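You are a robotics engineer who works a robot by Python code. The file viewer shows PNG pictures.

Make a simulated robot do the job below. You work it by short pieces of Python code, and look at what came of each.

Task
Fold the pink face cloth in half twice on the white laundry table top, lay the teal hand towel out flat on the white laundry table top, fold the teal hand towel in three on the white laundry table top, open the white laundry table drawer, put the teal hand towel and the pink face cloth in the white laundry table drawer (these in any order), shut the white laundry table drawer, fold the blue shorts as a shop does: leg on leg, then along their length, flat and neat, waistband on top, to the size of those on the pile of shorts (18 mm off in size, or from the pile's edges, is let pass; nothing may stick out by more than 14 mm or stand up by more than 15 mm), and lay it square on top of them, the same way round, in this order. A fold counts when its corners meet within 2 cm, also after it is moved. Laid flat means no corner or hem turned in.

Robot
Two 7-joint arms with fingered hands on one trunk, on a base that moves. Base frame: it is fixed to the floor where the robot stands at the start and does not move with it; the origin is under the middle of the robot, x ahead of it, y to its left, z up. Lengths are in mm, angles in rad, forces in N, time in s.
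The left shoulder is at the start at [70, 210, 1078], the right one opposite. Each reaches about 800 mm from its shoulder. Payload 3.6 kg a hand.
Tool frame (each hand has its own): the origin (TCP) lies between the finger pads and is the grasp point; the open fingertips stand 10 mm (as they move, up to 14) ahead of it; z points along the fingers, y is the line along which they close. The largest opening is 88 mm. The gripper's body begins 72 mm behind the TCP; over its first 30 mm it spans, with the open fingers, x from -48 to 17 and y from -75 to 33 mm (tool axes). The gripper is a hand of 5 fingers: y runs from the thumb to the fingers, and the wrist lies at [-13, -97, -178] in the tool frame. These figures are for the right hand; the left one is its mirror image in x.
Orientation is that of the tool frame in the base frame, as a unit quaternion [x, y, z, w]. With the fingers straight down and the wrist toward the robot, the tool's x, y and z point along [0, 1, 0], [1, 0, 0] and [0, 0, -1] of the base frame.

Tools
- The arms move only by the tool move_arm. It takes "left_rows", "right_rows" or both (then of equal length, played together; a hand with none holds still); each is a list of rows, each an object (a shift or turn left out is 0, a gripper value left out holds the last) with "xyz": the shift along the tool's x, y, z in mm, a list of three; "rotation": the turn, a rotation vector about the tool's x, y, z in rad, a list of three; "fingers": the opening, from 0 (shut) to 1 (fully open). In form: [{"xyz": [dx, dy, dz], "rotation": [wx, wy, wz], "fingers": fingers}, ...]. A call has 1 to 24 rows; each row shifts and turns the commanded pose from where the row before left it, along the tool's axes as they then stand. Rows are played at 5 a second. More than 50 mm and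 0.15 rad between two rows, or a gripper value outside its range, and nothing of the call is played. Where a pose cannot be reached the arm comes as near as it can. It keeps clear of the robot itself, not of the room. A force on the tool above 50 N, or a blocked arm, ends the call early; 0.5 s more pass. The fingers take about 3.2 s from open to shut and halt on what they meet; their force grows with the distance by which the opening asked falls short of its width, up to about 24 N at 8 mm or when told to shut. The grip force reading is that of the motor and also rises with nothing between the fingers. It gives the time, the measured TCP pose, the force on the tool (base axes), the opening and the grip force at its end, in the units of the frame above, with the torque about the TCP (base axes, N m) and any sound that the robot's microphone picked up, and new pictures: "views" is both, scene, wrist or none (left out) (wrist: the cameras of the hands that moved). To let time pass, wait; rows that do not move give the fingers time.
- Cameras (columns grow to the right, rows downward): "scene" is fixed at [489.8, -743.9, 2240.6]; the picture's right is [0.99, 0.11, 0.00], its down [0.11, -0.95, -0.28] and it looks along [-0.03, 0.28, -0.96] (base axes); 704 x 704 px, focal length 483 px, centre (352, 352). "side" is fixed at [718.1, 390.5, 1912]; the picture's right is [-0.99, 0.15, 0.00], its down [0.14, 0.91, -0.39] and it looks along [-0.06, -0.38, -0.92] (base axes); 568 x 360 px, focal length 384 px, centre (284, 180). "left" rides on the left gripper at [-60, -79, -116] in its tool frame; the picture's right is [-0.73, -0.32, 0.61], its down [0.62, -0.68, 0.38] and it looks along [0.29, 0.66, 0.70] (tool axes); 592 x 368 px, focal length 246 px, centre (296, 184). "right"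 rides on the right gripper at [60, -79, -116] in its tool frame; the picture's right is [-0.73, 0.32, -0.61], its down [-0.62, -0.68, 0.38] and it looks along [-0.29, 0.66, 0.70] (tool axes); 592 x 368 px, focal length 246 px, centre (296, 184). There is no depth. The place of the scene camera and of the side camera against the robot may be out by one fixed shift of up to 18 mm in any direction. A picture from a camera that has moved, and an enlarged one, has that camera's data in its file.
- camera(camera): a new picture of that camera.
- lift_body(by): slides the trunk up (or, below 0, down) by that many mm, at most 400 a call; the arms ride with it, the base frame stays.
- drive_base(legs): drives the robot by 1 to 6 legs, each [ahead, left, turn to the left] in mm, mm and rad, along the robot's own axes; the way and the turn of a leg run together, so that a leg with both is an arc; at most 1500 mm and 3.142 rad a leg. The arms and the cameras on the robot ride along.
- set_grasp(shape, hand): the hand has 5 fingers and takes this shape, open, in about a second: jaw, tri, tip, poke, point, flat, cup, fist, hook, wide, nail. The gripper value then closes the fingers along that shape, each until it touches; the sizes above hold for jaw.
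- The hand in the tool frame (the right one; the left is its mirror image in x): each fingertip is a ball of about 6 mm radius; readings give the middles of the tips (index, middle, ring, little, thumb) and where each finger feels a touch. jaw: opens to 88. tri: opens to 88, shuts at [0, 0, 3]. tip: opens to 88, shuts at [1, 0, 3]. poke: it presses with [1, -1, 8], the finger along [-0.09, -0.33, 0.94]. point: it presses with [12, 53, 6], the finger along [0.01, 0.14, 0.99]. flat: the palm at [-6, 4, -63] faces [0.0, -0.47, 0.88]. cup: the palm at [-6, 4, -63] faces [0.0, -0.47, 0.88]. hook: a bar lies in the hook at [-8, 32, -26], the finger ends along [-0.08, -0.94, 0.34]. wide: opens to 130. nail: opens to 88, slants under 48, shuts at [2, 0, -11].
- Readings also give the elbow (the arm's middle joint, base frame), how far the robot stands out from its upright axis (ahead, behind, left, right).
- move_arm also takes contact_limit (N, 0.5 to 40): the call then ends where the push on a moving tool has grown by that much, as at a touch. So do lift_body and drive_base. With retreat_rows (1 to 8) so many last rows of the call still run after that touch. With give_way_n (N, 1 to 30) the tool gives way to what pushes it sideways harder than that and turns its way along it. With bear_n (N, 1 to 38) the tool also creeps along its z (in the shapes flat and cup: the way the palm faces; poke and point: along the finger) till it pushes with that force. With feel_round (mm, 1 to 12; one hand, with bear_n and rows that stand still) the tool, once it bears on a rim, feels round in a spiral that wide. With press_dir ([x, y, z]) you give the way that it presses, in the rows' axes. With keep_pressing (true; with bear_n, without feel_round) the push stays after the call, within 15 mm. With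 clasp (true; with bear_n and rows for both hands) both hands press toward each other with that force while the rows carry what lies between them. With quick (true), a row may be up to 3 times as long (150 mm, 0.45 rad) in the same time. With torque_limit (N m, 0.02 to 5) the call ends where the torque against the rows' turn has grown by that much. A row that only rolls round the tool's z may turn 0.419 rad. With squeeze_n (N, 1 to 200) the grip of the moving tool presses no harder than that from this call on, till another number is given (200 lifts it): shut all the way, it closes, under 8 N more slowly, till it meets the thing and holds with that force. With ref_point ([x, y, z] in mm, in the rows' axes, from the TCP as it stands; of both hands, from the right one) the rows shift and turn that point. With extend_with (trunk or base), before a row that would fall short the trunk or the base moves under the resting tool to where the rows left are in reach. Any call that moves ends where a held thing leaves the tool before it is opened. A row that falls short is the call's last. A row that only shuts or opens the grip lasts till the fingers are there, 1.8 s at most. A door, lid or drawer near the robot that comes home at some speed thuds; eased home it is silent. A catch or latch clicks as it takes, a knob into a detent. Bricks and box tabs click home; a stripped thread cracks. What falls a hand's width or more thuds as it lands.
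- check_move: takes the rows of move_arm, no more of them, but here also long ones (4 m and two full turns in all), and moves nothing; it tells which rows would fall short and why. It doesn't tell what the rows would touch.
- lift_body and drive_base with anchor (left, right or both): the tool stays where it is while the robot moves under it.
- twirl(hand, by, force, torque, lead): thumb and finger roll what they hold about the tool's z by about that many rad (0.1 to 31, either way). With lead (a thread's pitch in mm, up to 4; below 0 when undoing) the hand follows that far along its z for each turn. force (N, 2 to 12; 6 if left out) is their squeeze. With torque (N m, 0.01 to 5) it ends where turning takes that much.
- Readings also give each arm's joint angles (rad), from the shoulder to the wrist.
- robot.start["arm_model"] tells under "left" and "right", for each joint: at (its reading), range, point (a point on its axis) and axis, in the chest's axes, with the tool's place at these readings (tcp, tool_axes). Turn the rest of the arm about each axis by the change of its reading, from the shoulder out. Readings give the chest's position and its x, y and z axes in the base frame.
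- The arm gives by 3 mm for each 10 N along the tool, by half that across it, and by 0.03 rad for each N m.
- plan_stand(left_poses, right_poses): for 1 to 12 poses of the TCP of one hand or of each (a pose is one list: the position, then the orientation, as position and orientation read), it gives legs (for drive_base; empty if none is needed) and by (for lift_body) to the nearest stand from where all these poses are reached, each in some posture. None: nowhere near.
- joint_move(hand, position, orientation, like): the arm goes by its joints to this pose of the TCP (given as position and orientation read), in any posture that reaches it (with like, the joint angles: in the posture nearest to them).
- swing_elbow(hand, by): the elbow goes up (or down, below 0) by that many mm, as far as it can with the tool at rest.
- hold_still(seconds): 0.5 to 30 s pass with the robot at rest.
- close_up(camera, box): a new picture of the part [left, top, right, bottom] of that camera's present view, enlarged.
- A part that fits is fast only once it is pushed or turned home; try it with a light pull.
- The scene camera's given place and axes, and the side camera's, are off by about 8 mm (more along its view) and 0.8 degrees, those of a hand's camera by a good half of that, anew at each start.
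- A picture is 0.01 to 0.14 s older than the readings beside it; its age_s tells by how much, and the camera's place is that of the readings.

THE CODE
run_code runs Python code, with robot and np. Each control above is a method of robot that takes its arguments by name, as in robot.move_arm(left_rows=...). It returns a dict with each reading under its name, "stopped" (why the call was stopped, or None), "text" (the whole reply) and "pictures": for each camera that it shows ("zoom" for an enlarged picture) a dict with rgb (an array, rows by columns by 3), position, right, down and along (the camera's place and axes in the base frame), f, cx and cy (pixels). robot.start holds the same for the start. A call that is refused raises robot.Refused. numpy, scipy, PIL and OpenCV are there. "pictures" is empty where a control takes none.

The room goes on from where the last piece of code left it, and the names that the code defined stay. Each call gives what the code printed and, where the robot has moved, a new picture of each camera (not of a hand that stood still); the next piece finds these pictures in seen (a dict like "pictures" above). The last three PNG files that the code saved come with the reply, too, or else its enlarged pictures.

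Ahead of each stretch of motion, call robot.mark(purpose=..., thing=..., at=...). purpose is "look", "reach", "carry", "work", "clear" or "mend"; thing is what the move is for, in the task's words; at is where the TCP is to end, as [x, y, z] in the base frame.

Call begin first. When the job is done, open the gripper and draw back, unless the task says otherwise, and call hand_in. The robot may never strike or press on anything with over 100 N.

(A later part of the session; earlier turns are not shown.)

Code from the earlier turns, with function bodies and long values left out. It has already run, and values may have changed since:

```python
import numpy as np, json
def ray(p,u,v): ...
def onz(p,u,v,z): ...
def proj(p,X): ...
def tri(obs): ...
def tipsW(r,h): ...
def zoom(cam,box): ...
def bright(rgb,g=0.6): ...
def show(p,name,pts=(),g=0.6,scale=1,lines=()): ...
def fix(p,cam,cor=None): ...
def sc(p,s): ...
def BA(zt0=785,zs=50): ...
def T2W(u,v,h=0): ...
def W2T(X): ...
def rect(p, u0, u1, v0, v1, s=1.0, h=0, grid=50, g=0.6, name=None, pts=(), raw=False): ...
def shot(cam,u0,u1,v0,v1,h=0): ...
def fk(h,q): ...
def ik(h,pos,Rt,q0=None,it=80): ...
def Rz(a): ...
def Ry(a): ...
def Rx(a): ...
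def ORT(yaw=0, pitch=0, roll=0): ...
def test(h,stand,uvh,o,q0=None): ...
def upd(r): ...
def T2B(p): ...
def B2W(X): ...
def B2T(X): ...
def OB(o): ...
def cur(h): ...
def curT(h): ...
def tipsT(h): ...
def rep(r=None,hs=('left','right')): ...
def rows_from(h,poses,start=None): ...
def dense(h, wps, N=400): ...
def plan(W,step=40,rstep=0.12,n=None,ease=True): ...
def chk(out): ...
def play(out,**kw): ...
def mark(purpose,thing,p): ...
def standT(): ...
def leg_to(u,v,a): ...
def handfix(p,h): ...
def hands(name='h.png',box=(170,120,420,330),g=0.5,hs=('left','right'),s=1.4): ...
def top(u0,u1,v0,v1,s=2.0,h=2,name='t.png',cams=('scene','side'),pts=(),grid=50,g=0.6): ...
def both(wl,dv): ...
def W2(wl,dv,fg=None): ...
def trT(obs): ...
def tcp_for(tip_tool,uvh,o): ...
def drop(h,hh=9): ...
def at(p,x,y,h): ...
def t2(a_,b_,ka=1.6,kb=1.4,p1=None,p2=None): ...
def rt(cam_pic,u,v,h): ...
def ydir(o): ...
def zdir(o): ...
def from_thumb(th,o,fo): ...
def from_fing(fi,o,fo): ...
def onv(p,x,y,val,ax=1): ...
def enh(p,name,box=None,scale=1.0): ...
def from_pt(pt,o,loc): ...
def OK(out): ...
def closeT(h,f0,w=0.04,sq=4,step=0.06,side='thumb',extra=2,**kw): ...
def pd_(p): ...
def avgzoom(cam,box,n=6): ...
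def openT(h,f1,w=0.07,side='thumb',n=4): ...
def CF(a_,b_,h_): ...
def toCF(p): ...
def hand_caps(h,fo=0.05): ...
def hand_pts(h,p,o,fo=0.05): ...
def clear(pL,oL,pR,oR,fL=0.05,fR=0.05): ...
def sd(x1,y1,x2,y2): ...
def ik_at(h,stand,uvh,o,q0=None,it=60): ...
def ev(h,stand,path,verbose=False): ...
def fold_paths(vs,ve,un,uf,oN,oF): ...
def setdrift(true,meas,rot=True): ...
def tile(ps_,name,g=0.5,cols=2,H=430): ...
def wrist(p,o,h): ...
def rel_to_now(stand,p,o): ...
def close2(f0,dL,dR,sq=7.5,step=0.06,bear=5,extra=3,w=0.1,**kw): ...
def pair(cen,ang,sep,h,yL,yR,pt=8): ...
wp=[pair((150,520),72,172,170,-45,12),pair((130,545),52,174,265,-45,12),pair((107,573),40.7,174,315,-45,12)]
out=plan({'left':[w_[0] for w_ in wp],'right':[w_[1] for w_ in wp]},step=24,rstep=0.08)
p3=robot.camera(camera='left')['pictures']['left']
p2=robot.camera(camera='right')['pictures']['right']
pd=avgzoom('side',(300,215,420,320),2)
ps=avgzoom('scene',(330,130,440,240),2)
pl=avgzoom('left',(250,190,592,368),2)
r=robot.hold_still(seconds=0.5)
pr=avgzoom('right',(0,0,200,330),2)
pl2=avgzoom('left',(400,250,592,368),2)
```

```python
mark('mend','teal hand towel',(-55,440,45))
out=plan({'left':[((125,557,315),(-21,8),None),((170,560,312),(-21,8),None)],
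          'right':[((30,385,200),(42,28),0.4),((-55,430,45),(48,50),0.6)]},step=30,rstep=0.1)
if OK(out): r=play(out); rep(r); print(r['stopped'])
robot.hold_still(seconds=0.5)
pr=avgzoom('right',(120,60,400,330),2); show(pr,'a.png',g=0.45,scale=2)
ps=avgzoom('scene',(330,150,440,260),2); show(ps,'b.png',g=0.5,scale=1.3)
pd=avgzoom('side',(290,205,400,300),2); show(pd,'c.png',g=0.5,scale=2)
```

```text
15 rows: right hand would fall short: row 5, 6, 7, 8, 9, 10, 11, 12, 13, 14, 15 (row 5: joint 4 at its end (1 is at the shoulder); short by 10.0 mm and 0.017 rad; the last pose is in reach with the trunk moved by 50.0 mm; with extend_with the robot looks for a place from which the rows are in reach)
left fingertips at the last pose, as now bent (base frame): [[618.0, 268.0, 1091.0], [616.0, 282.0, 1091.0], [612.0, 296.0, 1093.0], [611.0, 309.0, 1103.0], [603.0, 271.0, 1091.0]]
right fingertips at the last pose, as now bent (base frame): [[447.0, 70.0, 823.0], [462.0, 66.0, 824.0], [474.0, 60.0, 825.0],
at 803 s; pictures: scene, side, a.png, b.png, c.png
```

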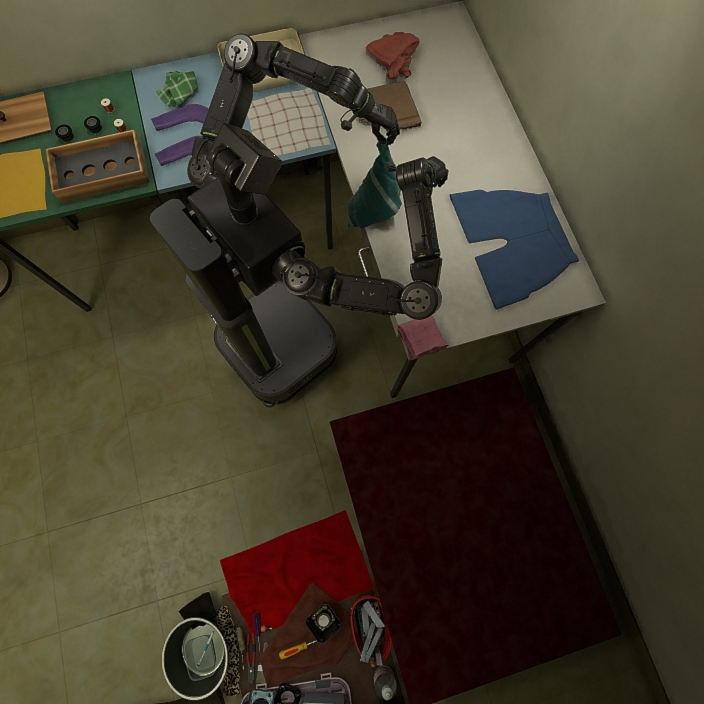

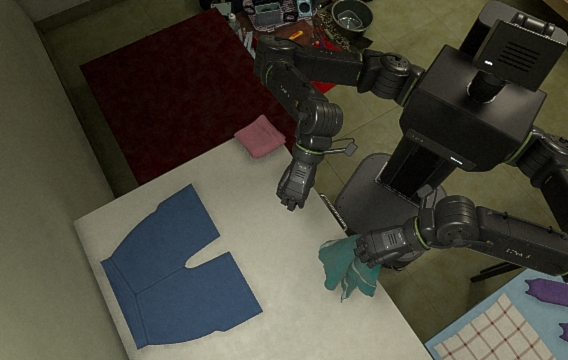

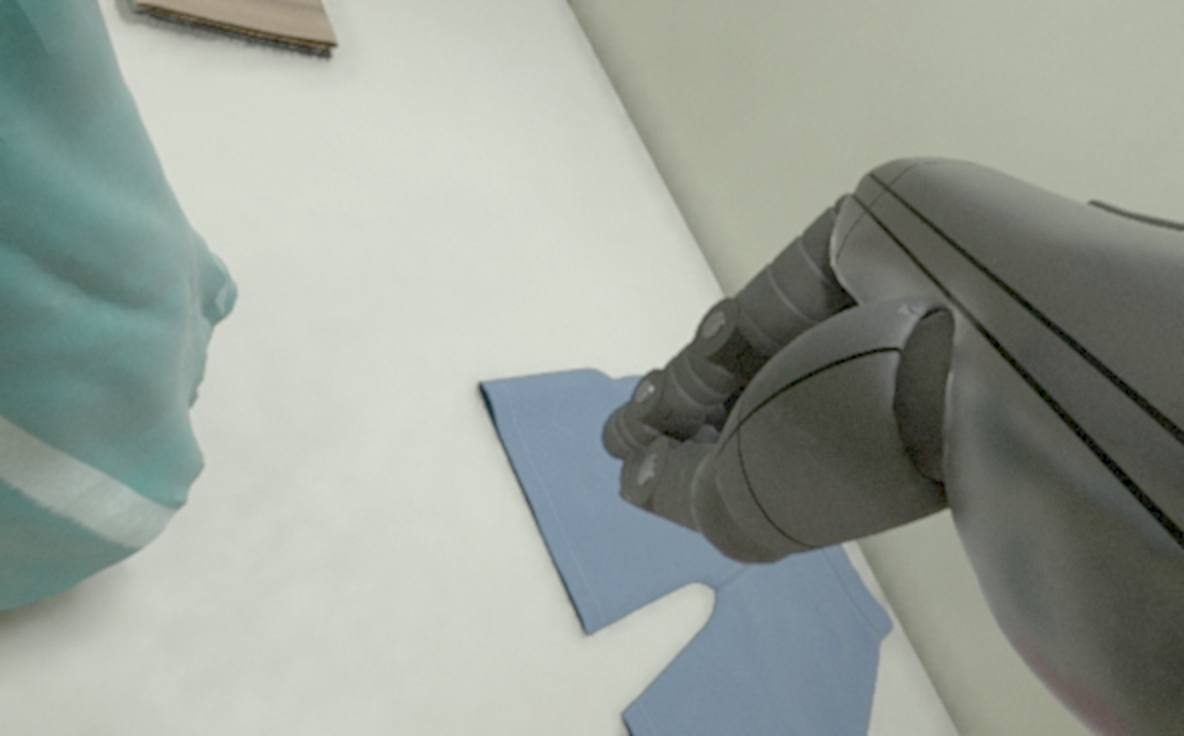

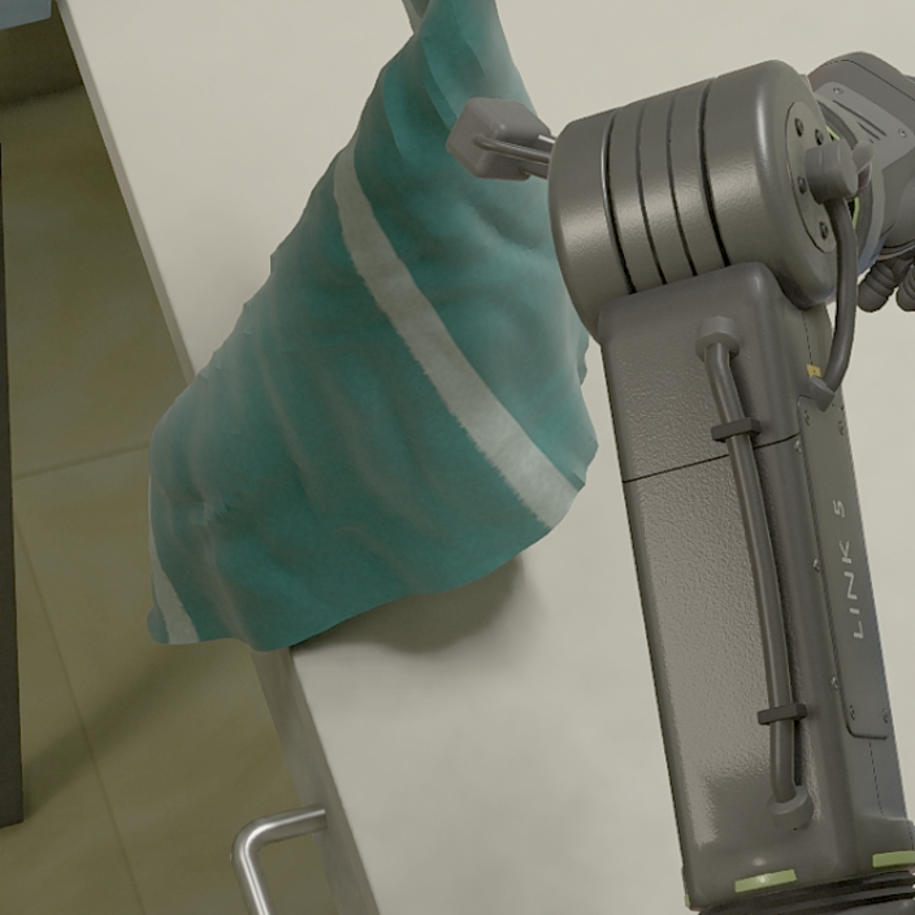

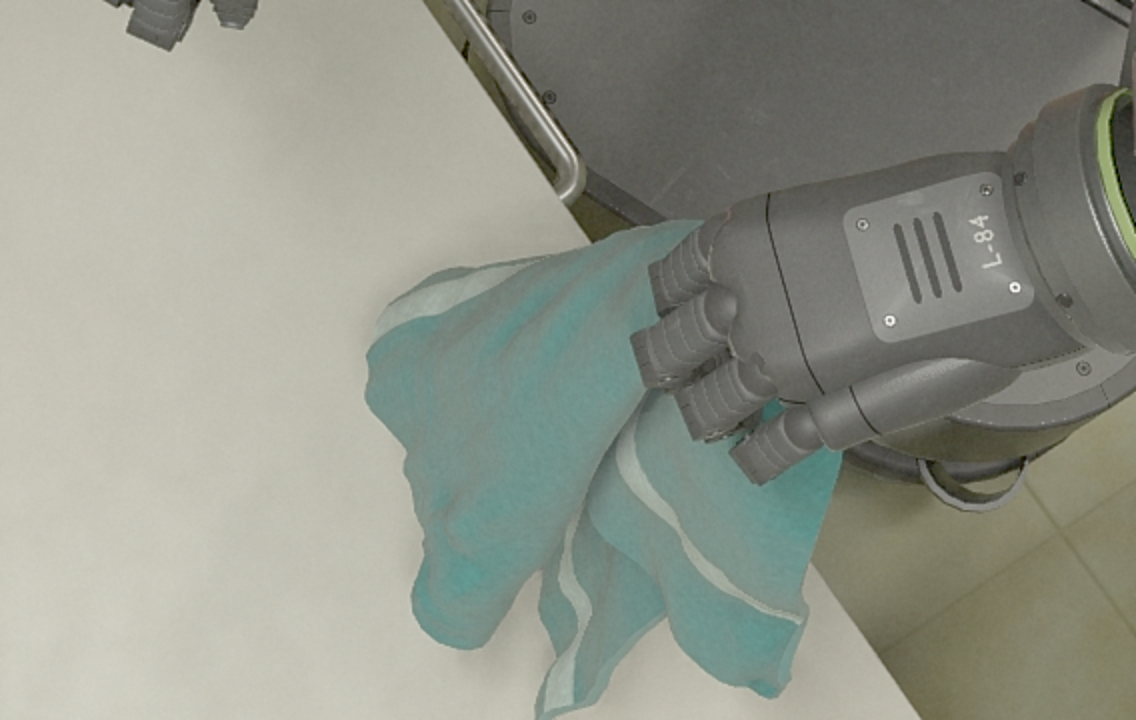

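```python
mark('mend','teal hand towel',(160,560,312))
out=plan({'left':[((160,560,312),(-32,10),None)]},step=16)
if OK(out):
    r=play(out); rep(r); print(r['stopped'])
    if not r['stopped']:
        r=robot.drive_base(legs=[leg_to(-460,490,0)],anchor='left'); upd(r); print(r['stopped']); rep(r); print(standT())
ps=avgzoom('scene',(330,150,440,260),2); show(ps,'b.png',g=0.5,scale=1.3)
pd=avgzoom('side',(290,205,400,300),2); show(pd,'c.png',g=0.5,scale=2)
```

```text
8 rows: every row is in reach
left fingertips at the last pose, as now bent (base frame): [[608.0, 262.0, 1091.0], [608.0, 276.0, 1092.0], [607.0, 291.0, 1093.0], [608.0, 304.0, 1103.0], [593.0, 268.0, 1090.0]]
left T [160.  560.9 312.8] o [-31.9  10.   -0.1] F [0.0, 1.2, 0.0] w 8.4 g 8.5 q [ 1.91  0.3  -1.51  1.26  1.81 -0.99  0.04]
right T [142.4 394.8 315.3] o [35.5  7.9 -0.4] F [0.3, -0.8, 0.1] w 0.0 g 2.5 q [ 1.9   1.03 -1.33  2.    1.39 -1.42  0.78]
t 806.0 chest z 1073.5
None
None
left T [156.9 565.7 312.4] o [-32.    9.9  -0. ] F [0.3, 0.7, -0.3] w 8.4 g 8.0 q [ 2.01  0.57 -1.66  1.46  1.63 -0.99  0.4 ]
right T [ 48.4 291.7 315.6] o [12.2  8.  -0.4] F [0.3, -0.7, 0.1] w 0.0 g 2.7 q [ 1.9   1.03 -1.33  2.    1.39 -1.42  0.78]
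t 809.9 chest z 1073.4
[-466.898  492.155    0.009]
at 811 s; pictures: scene, right, left, side, b.png, c.png
```

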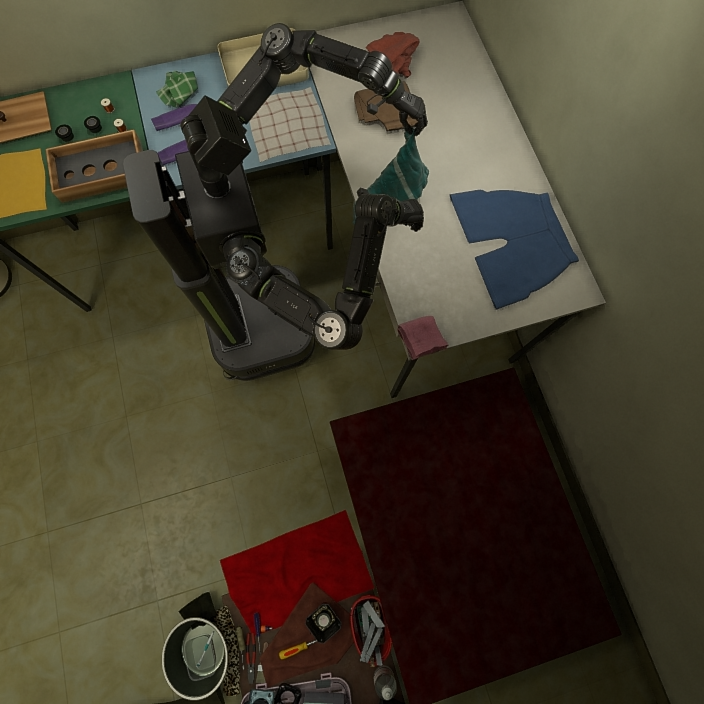

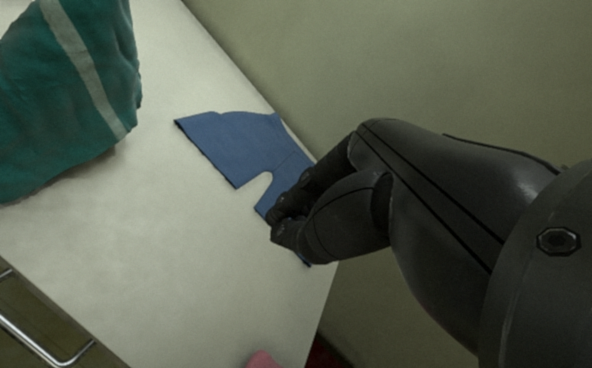

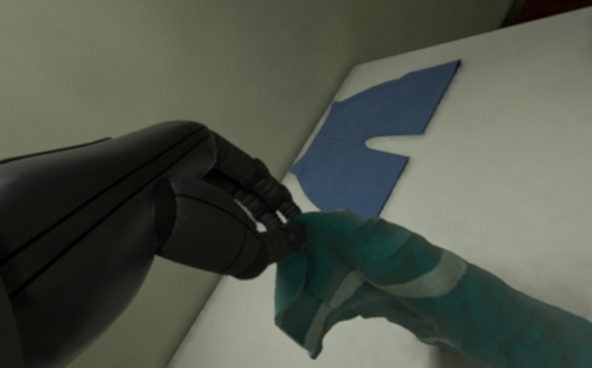

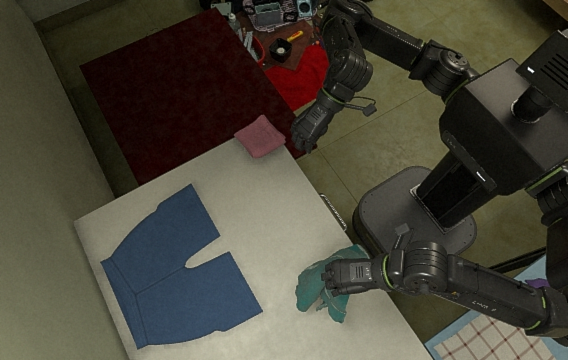

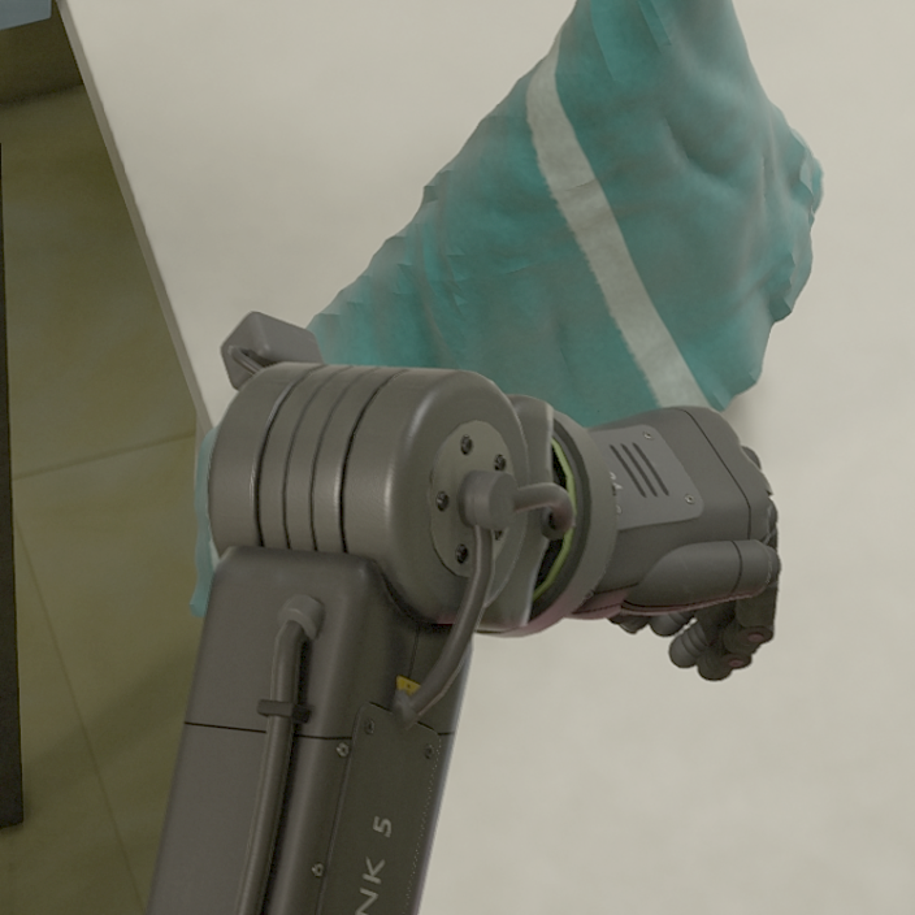

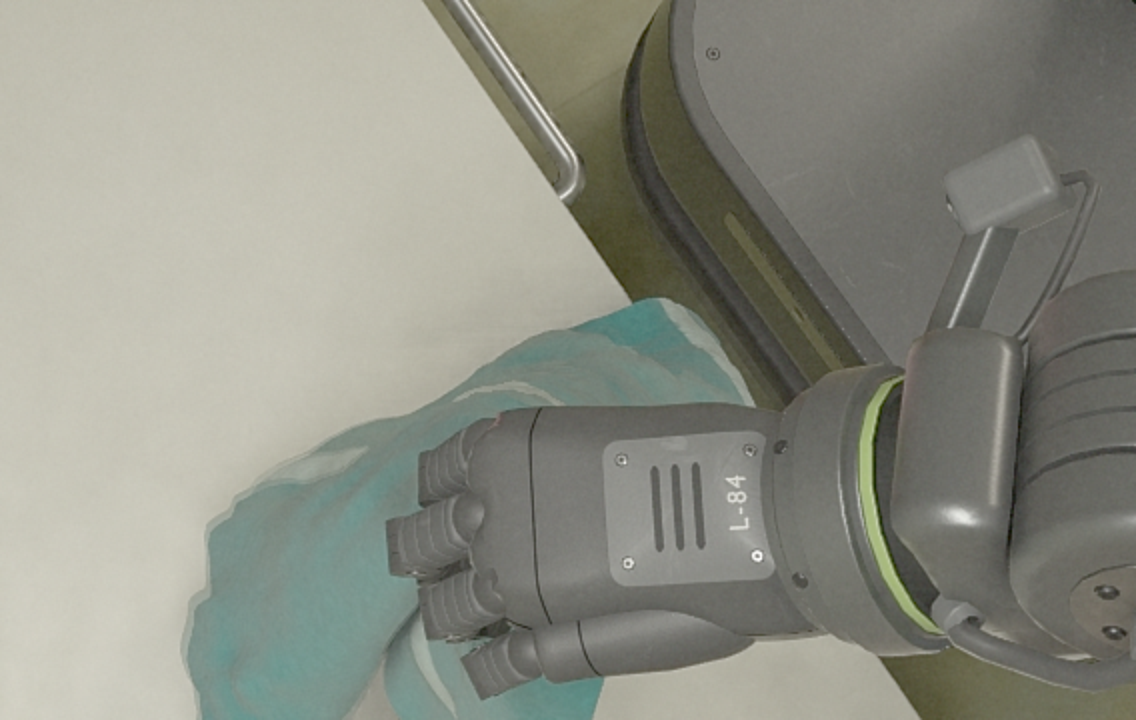

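```python
mark('reach','teal hand towel',(-45,440,35))
out=plan({'right':[((10,350,170),(32,25),0.4),((-45,435,35),(48,50),0.6)]},step=35,rstep=0.12)
if OK(out): r=play(out); rep(r); print(r['stopped'])
pr=avgzoom('right',(120,60,400,330),2); show(pr,'a.png',g=0.45,scale=2)
ps=avgzoom('scene',(330,150,440,260),2); show(ps,'b.png',g=0.5,scale=1.3)
pd=avgzoom('side',(290,205,400,300),2); show(pd,'c.png',g=0.5,scale=2)
```

```text
13 rows: every row is in reach
right fingertips at the last pose, as now bent (base frame): [[455.0, 79.0, 814.0], [469.0, 74.0, 815.0], [481.0, 67.0, 815.0], [491.0, 56.0, 824.0], [460.0, 72.0, 811.0]]
left T [157.1 565.6 312.1] o [-32.    9.9  -0. ] F [0.7, 0.7, -0.4] w 8.4 g 7.9 q [ 2.01  0.57 -1.66  1.45  1.63 -0.99  0.39]
right T [-45.  433.7  34. ] o [47.9 50.1 -0. ] F [1.1, 0.0, -1.0] w 51.3 g 0.0 q [ 0.37  1.05 -1.09  2.25 -1.09 -0.3   1.89]
t 815.1 chest z 1073.5
None
at 815 s; pictures: scene, right, side, a.png, b.png, c.png
```

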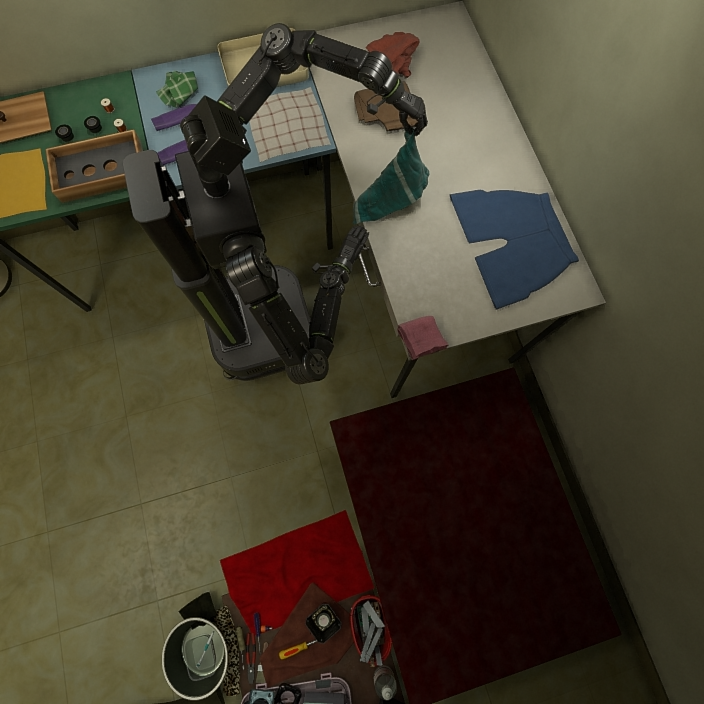

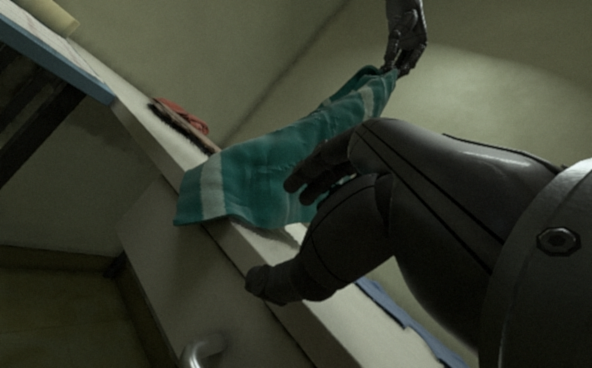

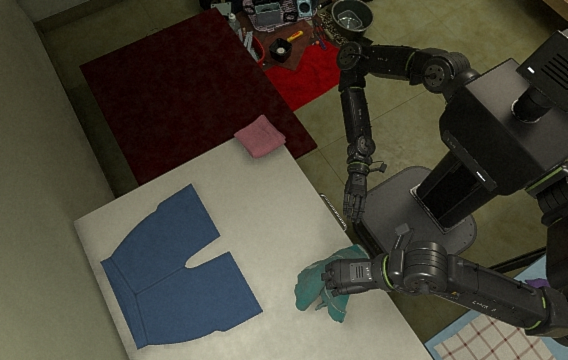

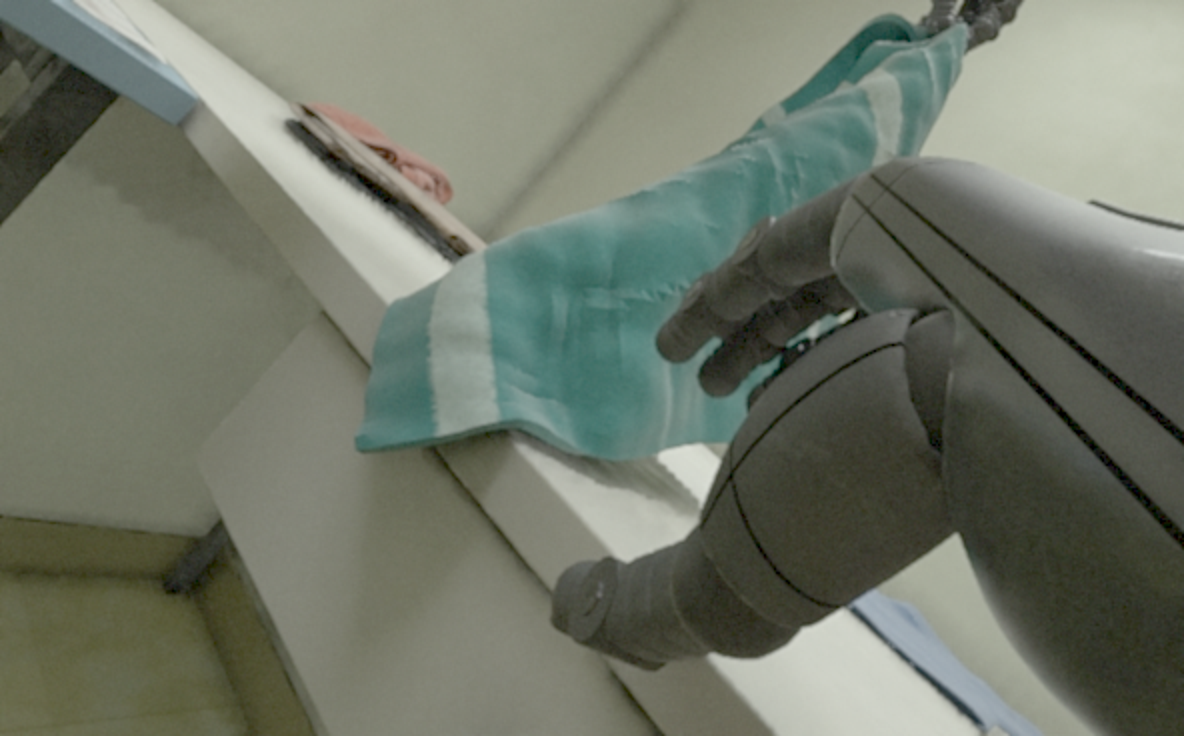

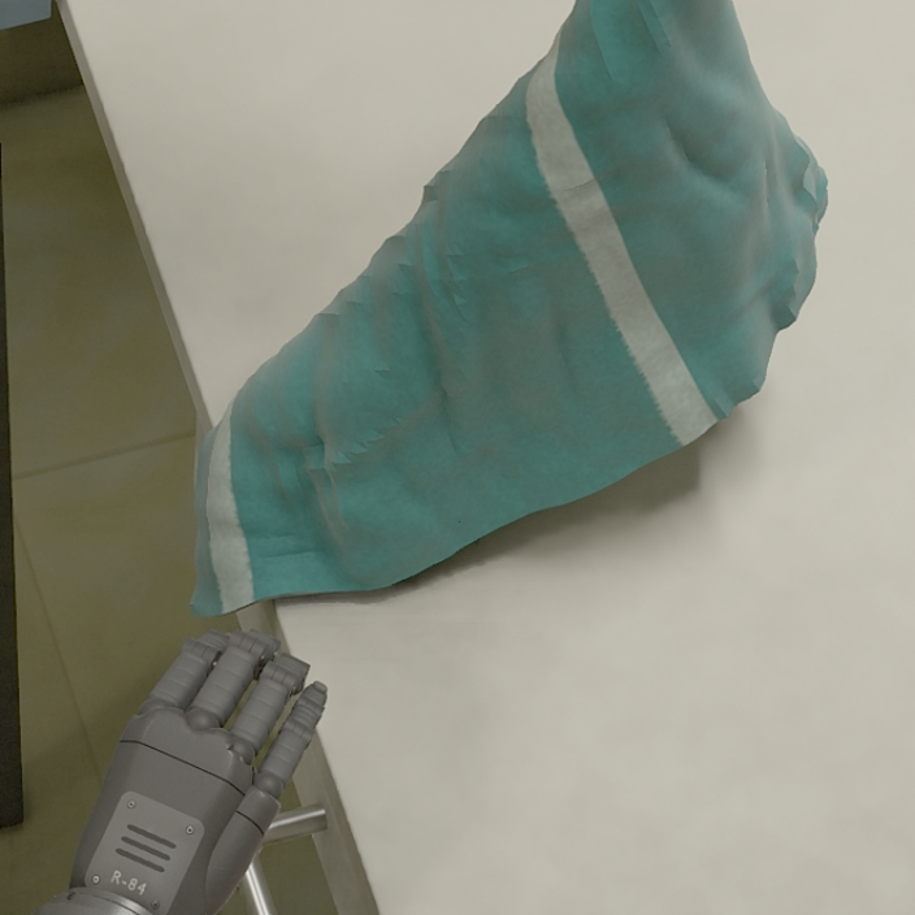

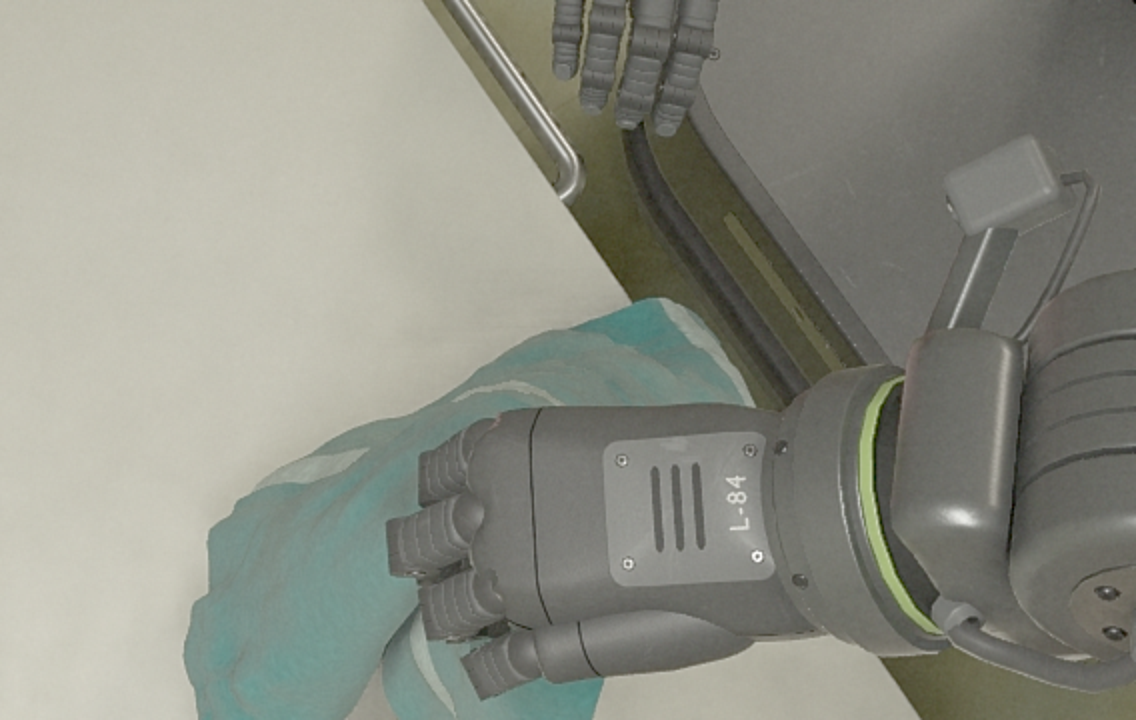

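```python
print('C',trT([(pr,358/2,442/2),(ps,192/1.3,606/1.3)]))
print('s1',trT([(pr,436/2,436/2),(ps,223/1.3,611/1.3)]),'s2',trT([(pr,498/2,420/2),(ps,254/1.3,600/1.3)]))
print('edge',at(pr,540/2,485/2,2),at(pr,760/2,715/2,2),at(pr,300/2,212/2,2))
print('short edge',trT([(pr,388/2,305/2),(ps,200/1.3,445/1.3)]))
p5=robot.camera(camera='right')['pictures']['right']; handfix(p5,'right') if False else None
pz=avgzoom('right',(150,300,260,368),2); show(pz,'a.png',g=0.45,scale=1.5,pts=[T2B((-28,445,-74)),T2B((9,445,-74)),T2B((9,633,-104))])
show(pr,'b.png',g=0.45,scale=2,pts=[T2B((9,633,-104)),T2B((2,500,2)),T2B((2,450,2)),T2B((2,600,2))])
```

```text
C (array([-25.7, 526.1, -27.7]), [0.3, 0.3])
s1 (array([-17.2, 511. , -11.2]), [0.2, 0.2]) s2 (array([ -6.6, 504.6,   3. ]), [0.1, 0.1])
edge [-15.5 471.4   2. ] [ -6.6 391.    2. ] [-12.8 652.    2. ]
short edge (array([ -6.3, 580.6,   1.5]), [0.4, 0.4])
at 815 s; pictures: a.png, b.png
```

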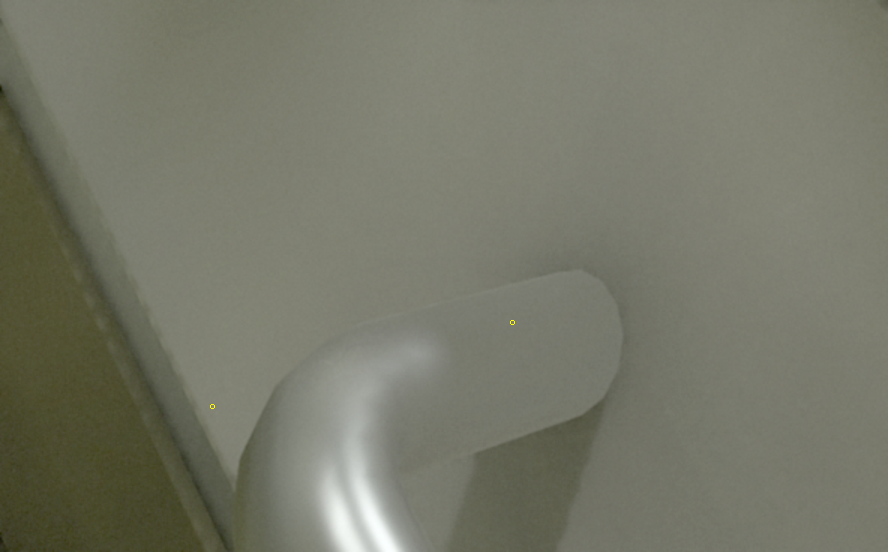

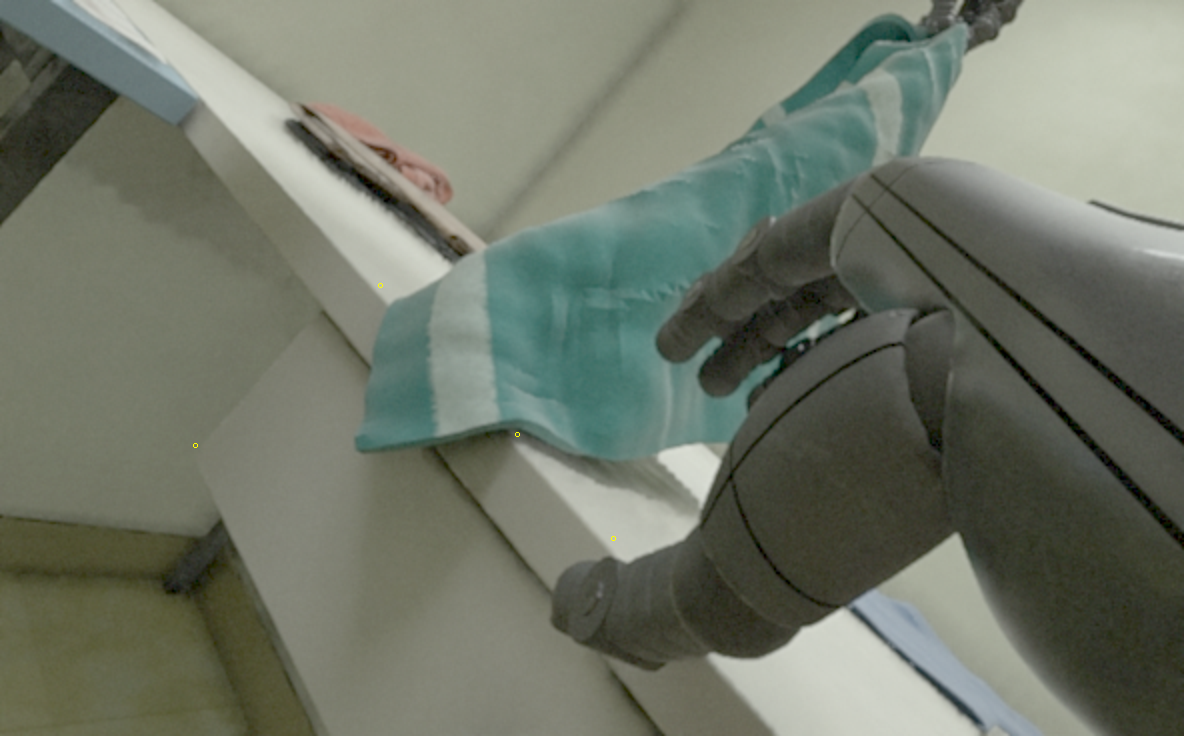

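```python
tp=tipsT('right'); print(tp)
ps2=avgzoom('scene',(340,210,385,255),4); pd2=avgzoom('side',(335,195,380,230),4)
show(ps2,'a.png',g=0.45,scale=1.3,pts=[T2W(*x) for x in tp]); show(pd2,'b.png',g=0.45,scale=2,pts=[T2W(*x) for x in tp])
```

```text
[[-33.179 453.731  56.251]
 [-23.39  444.876  56.393]
 [-13.964 434.425  59.815]
 [ -8.101 420.178  65.9  ]
 [-58.566 418.452   6.993]]
at 815 s; pictures: a.png, b.png
```

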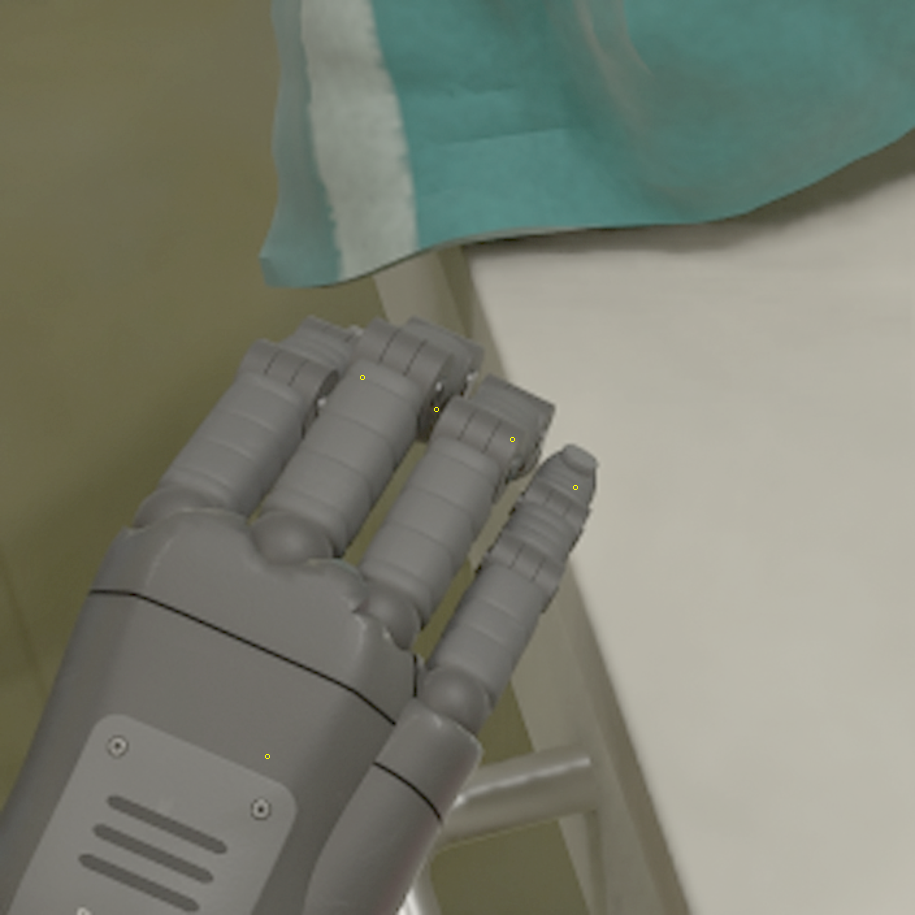

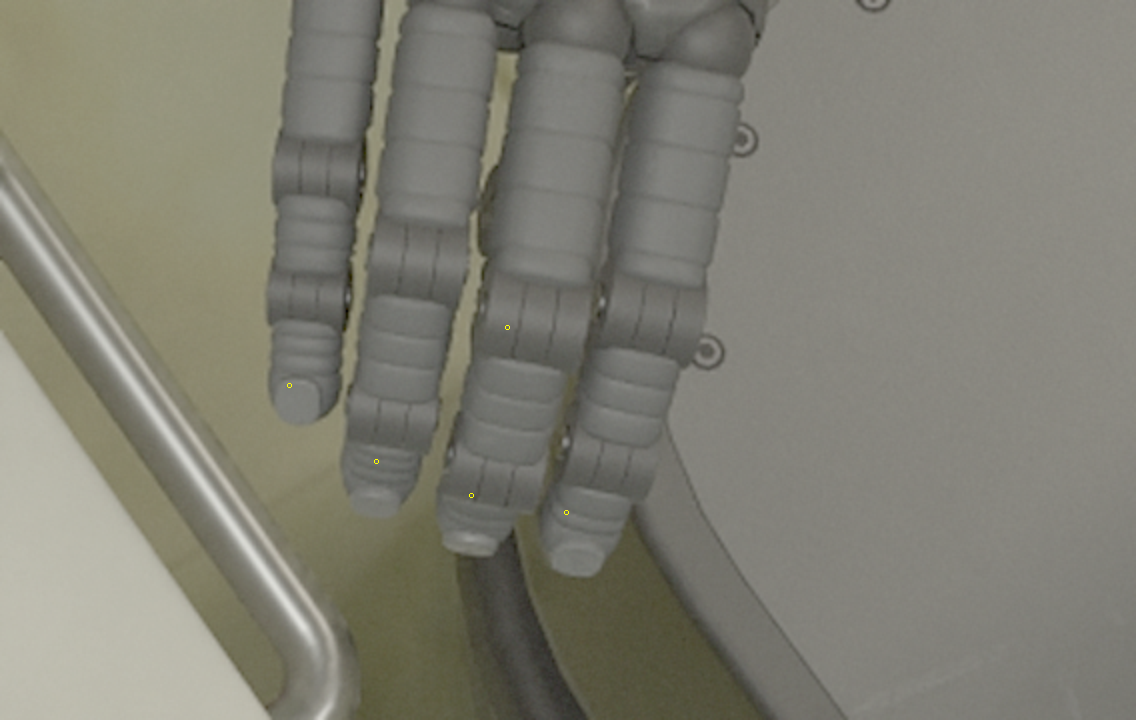

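```python
p_=curT('right')[0]; setdrift([(p_[0]-2,p_[1]+1)],[(p_[0],p_[1])],rot=False)
pL,oL=curT('left')
o_=(45,62,0); tp=from_thumb((-48,490,-28),o_,0.6); print(tp)
out=plan({'left':[((pL[0]+22,pL[1],pL[2]+10),(-32,10),None)],'right':[(tuple(tp),o_,0.6)]},step=14)
mark('reach','teal hand towel',tp)
if OK(out): r=play(out); rep(r); print(r['stopped'],tipsT('right'))
pr=avgzoom('right',(170,130,370,320),2); show(pr,'a.png',g=0.45,scale=2)
ps=avgzoom('scene',(340,185,400,245),2); show(ps,'b.png',g=0.5,scale=1.3)
pd=avgzoom('side',(325,220,385,270),2); show(pd,'c.png',g=0.5,scale=2)
```

```text
drift {'t': array([1.788, 1.726, 0.   ]), 'a': 0.0}
[-38.639 499.361   2.223]
8 rows: every row is in reach
left fingertips at the last pose, as now bent (base frame): [[625.0, 273.0, 1101.0], [625.0, 287.0, 1101.0], [624.0, 301.0, 1103.0], [625.0, 314.0, 1113.0], [610.0, 278.0, 1100.0]]
right fingertips at the last pose, as now bent (base frame): [[444.0, 154.0, 809.0], [457.0, 149.0, 809.0], [469.0, 141.0, 811.0], [478.0, 129.0, 817.0], [437.0, 123.0, 752.0]]
left T [177.7 566.6 322.1] o [-31.9   9.9  -0.1] F [1.2, 1.5, -0.8] w 8.4 g 7.9 q [ 1.99  0.51 -1.63  1.31  1.66 -1.01  0.3 ]
right T [-38.5 499.6   2.5] o [45.4 62.  -0.3] F [1.2, -0.4, -1.2] w 51.3 g 0.0 q [ 0.23  0.72 -1.08  2.01 -1.75 -0.4   2.28]
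t 817.4 chest z 1073.5
None [[-29.345 515.535  28.974]
 [-20.027 506.185  29.143]
 [-11.613 494.807  32.229]
 [ -7.257 479.507  36.844]
 [-48.493 489.327 -28.14 ]]
at 818 s; pictures: scene, right, left, side, a.png, b.png, c.png
```

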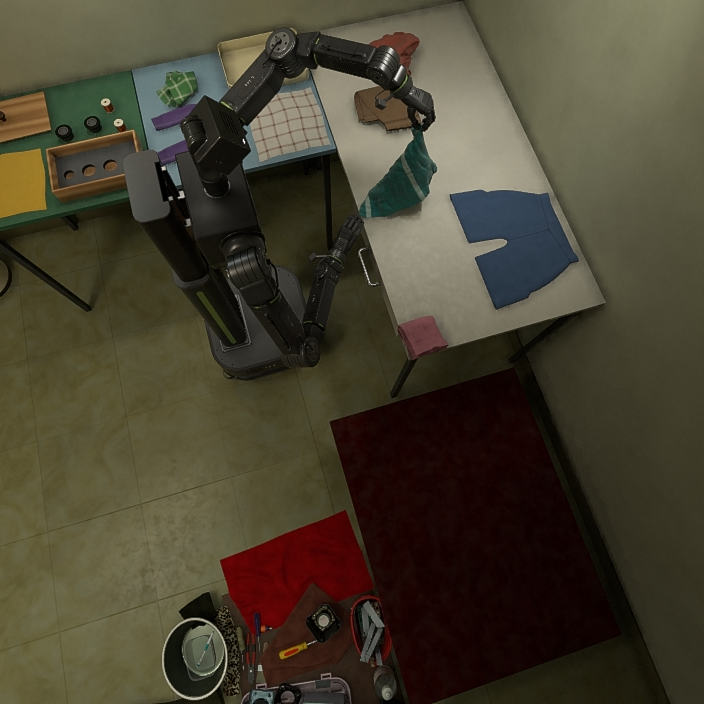

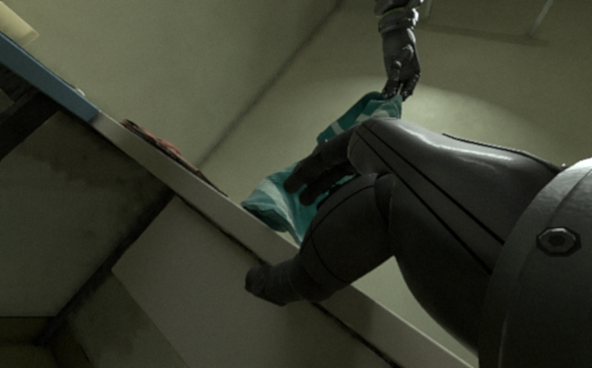

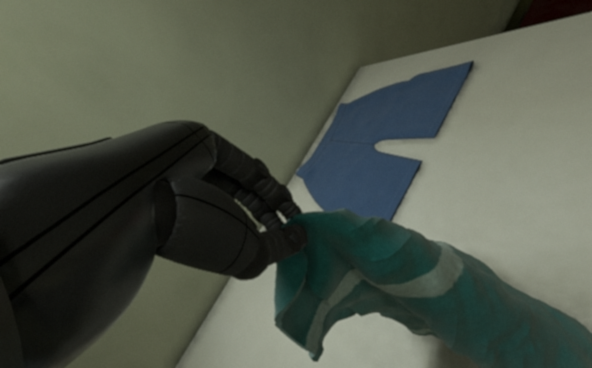

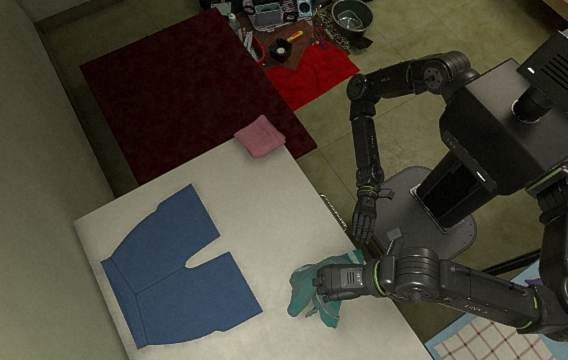

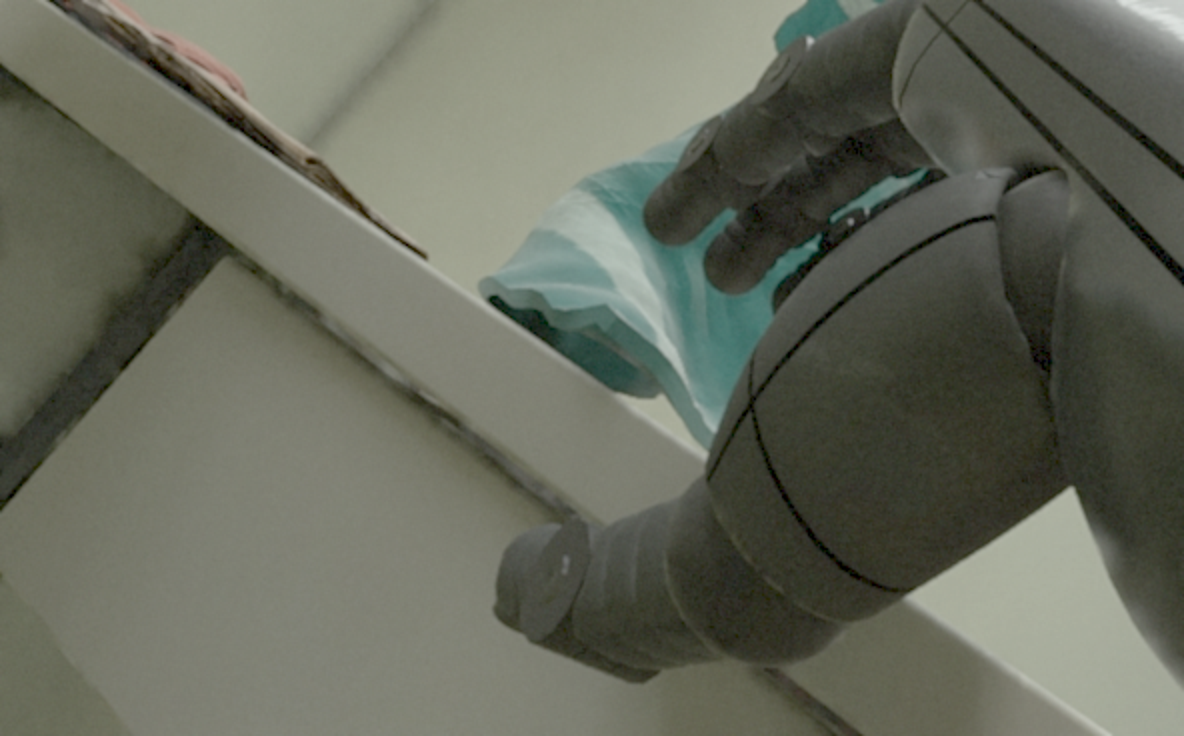

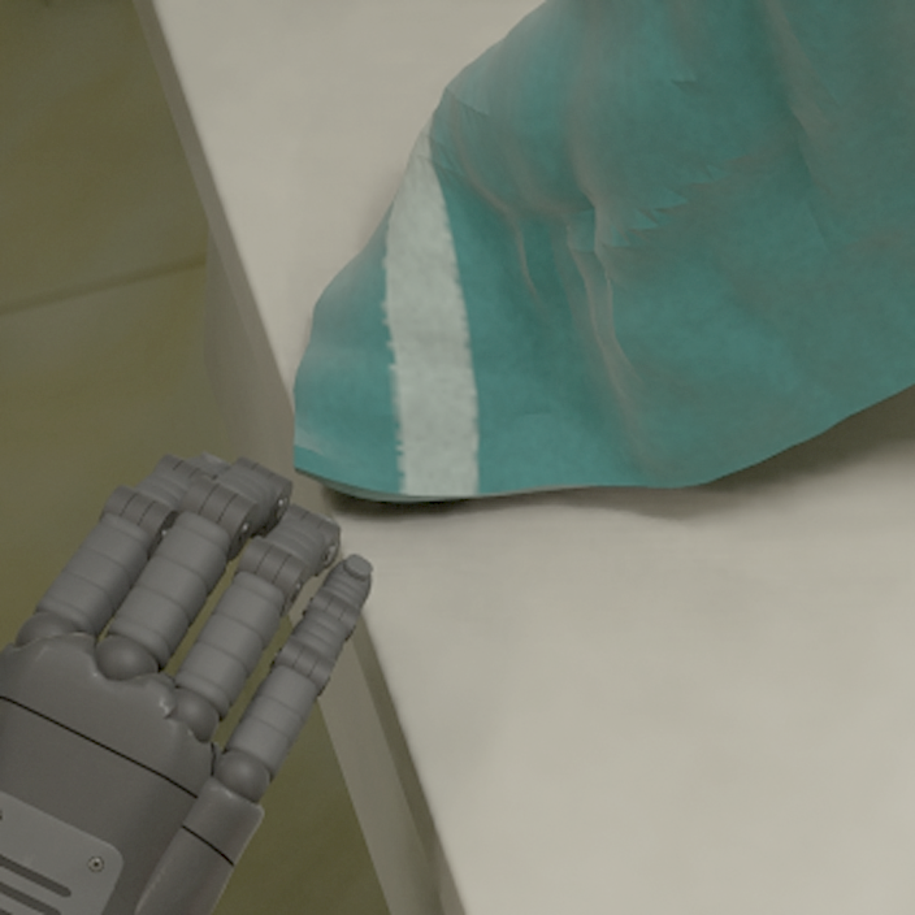

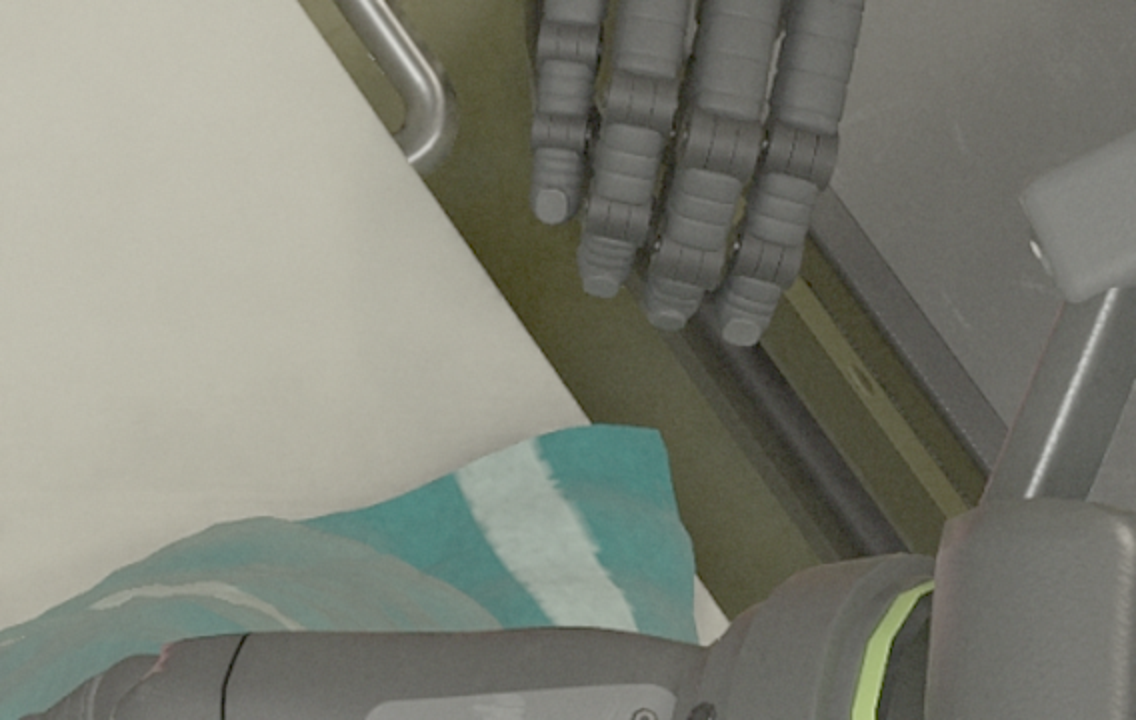

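```python
print('C',trT([(pd,659/2,430/2),(ps,296/1.3,468/1.3)]), trT([(pd,659/2,430/2),(pr,607/2,310/2)]))
print('stripe',trT([(pd,536/2,438/2),(ps,402/1.3,495/1.3)]),trT([(pd,455/2,470/2),(ps,478/1.3,495/1.3)]))
print('short',trT([(pd,695/2,560/2),(pr,483/2,287/2)]))
p5=avgzoom('right',(225,185,300,250),3); show(p5,'a.png',g=0.45,scale=2)
```

```text
C (array([ -4.7, 525.5,   9.8]), [0.4, 0.4]) (array([ -5.4, 527.6,  12. ]), [1.8, 1.8])
stripe (array([ 16.6, 513.8,   7.6]), [0.3, 0.3]) (array([ 33.6, 510.4,   5.2]), [0.2, 0.2])
short (array([ -0.7, 554. ,   2. ]), [4.6, 4.6])
at 818 s; pictures: a.png
```

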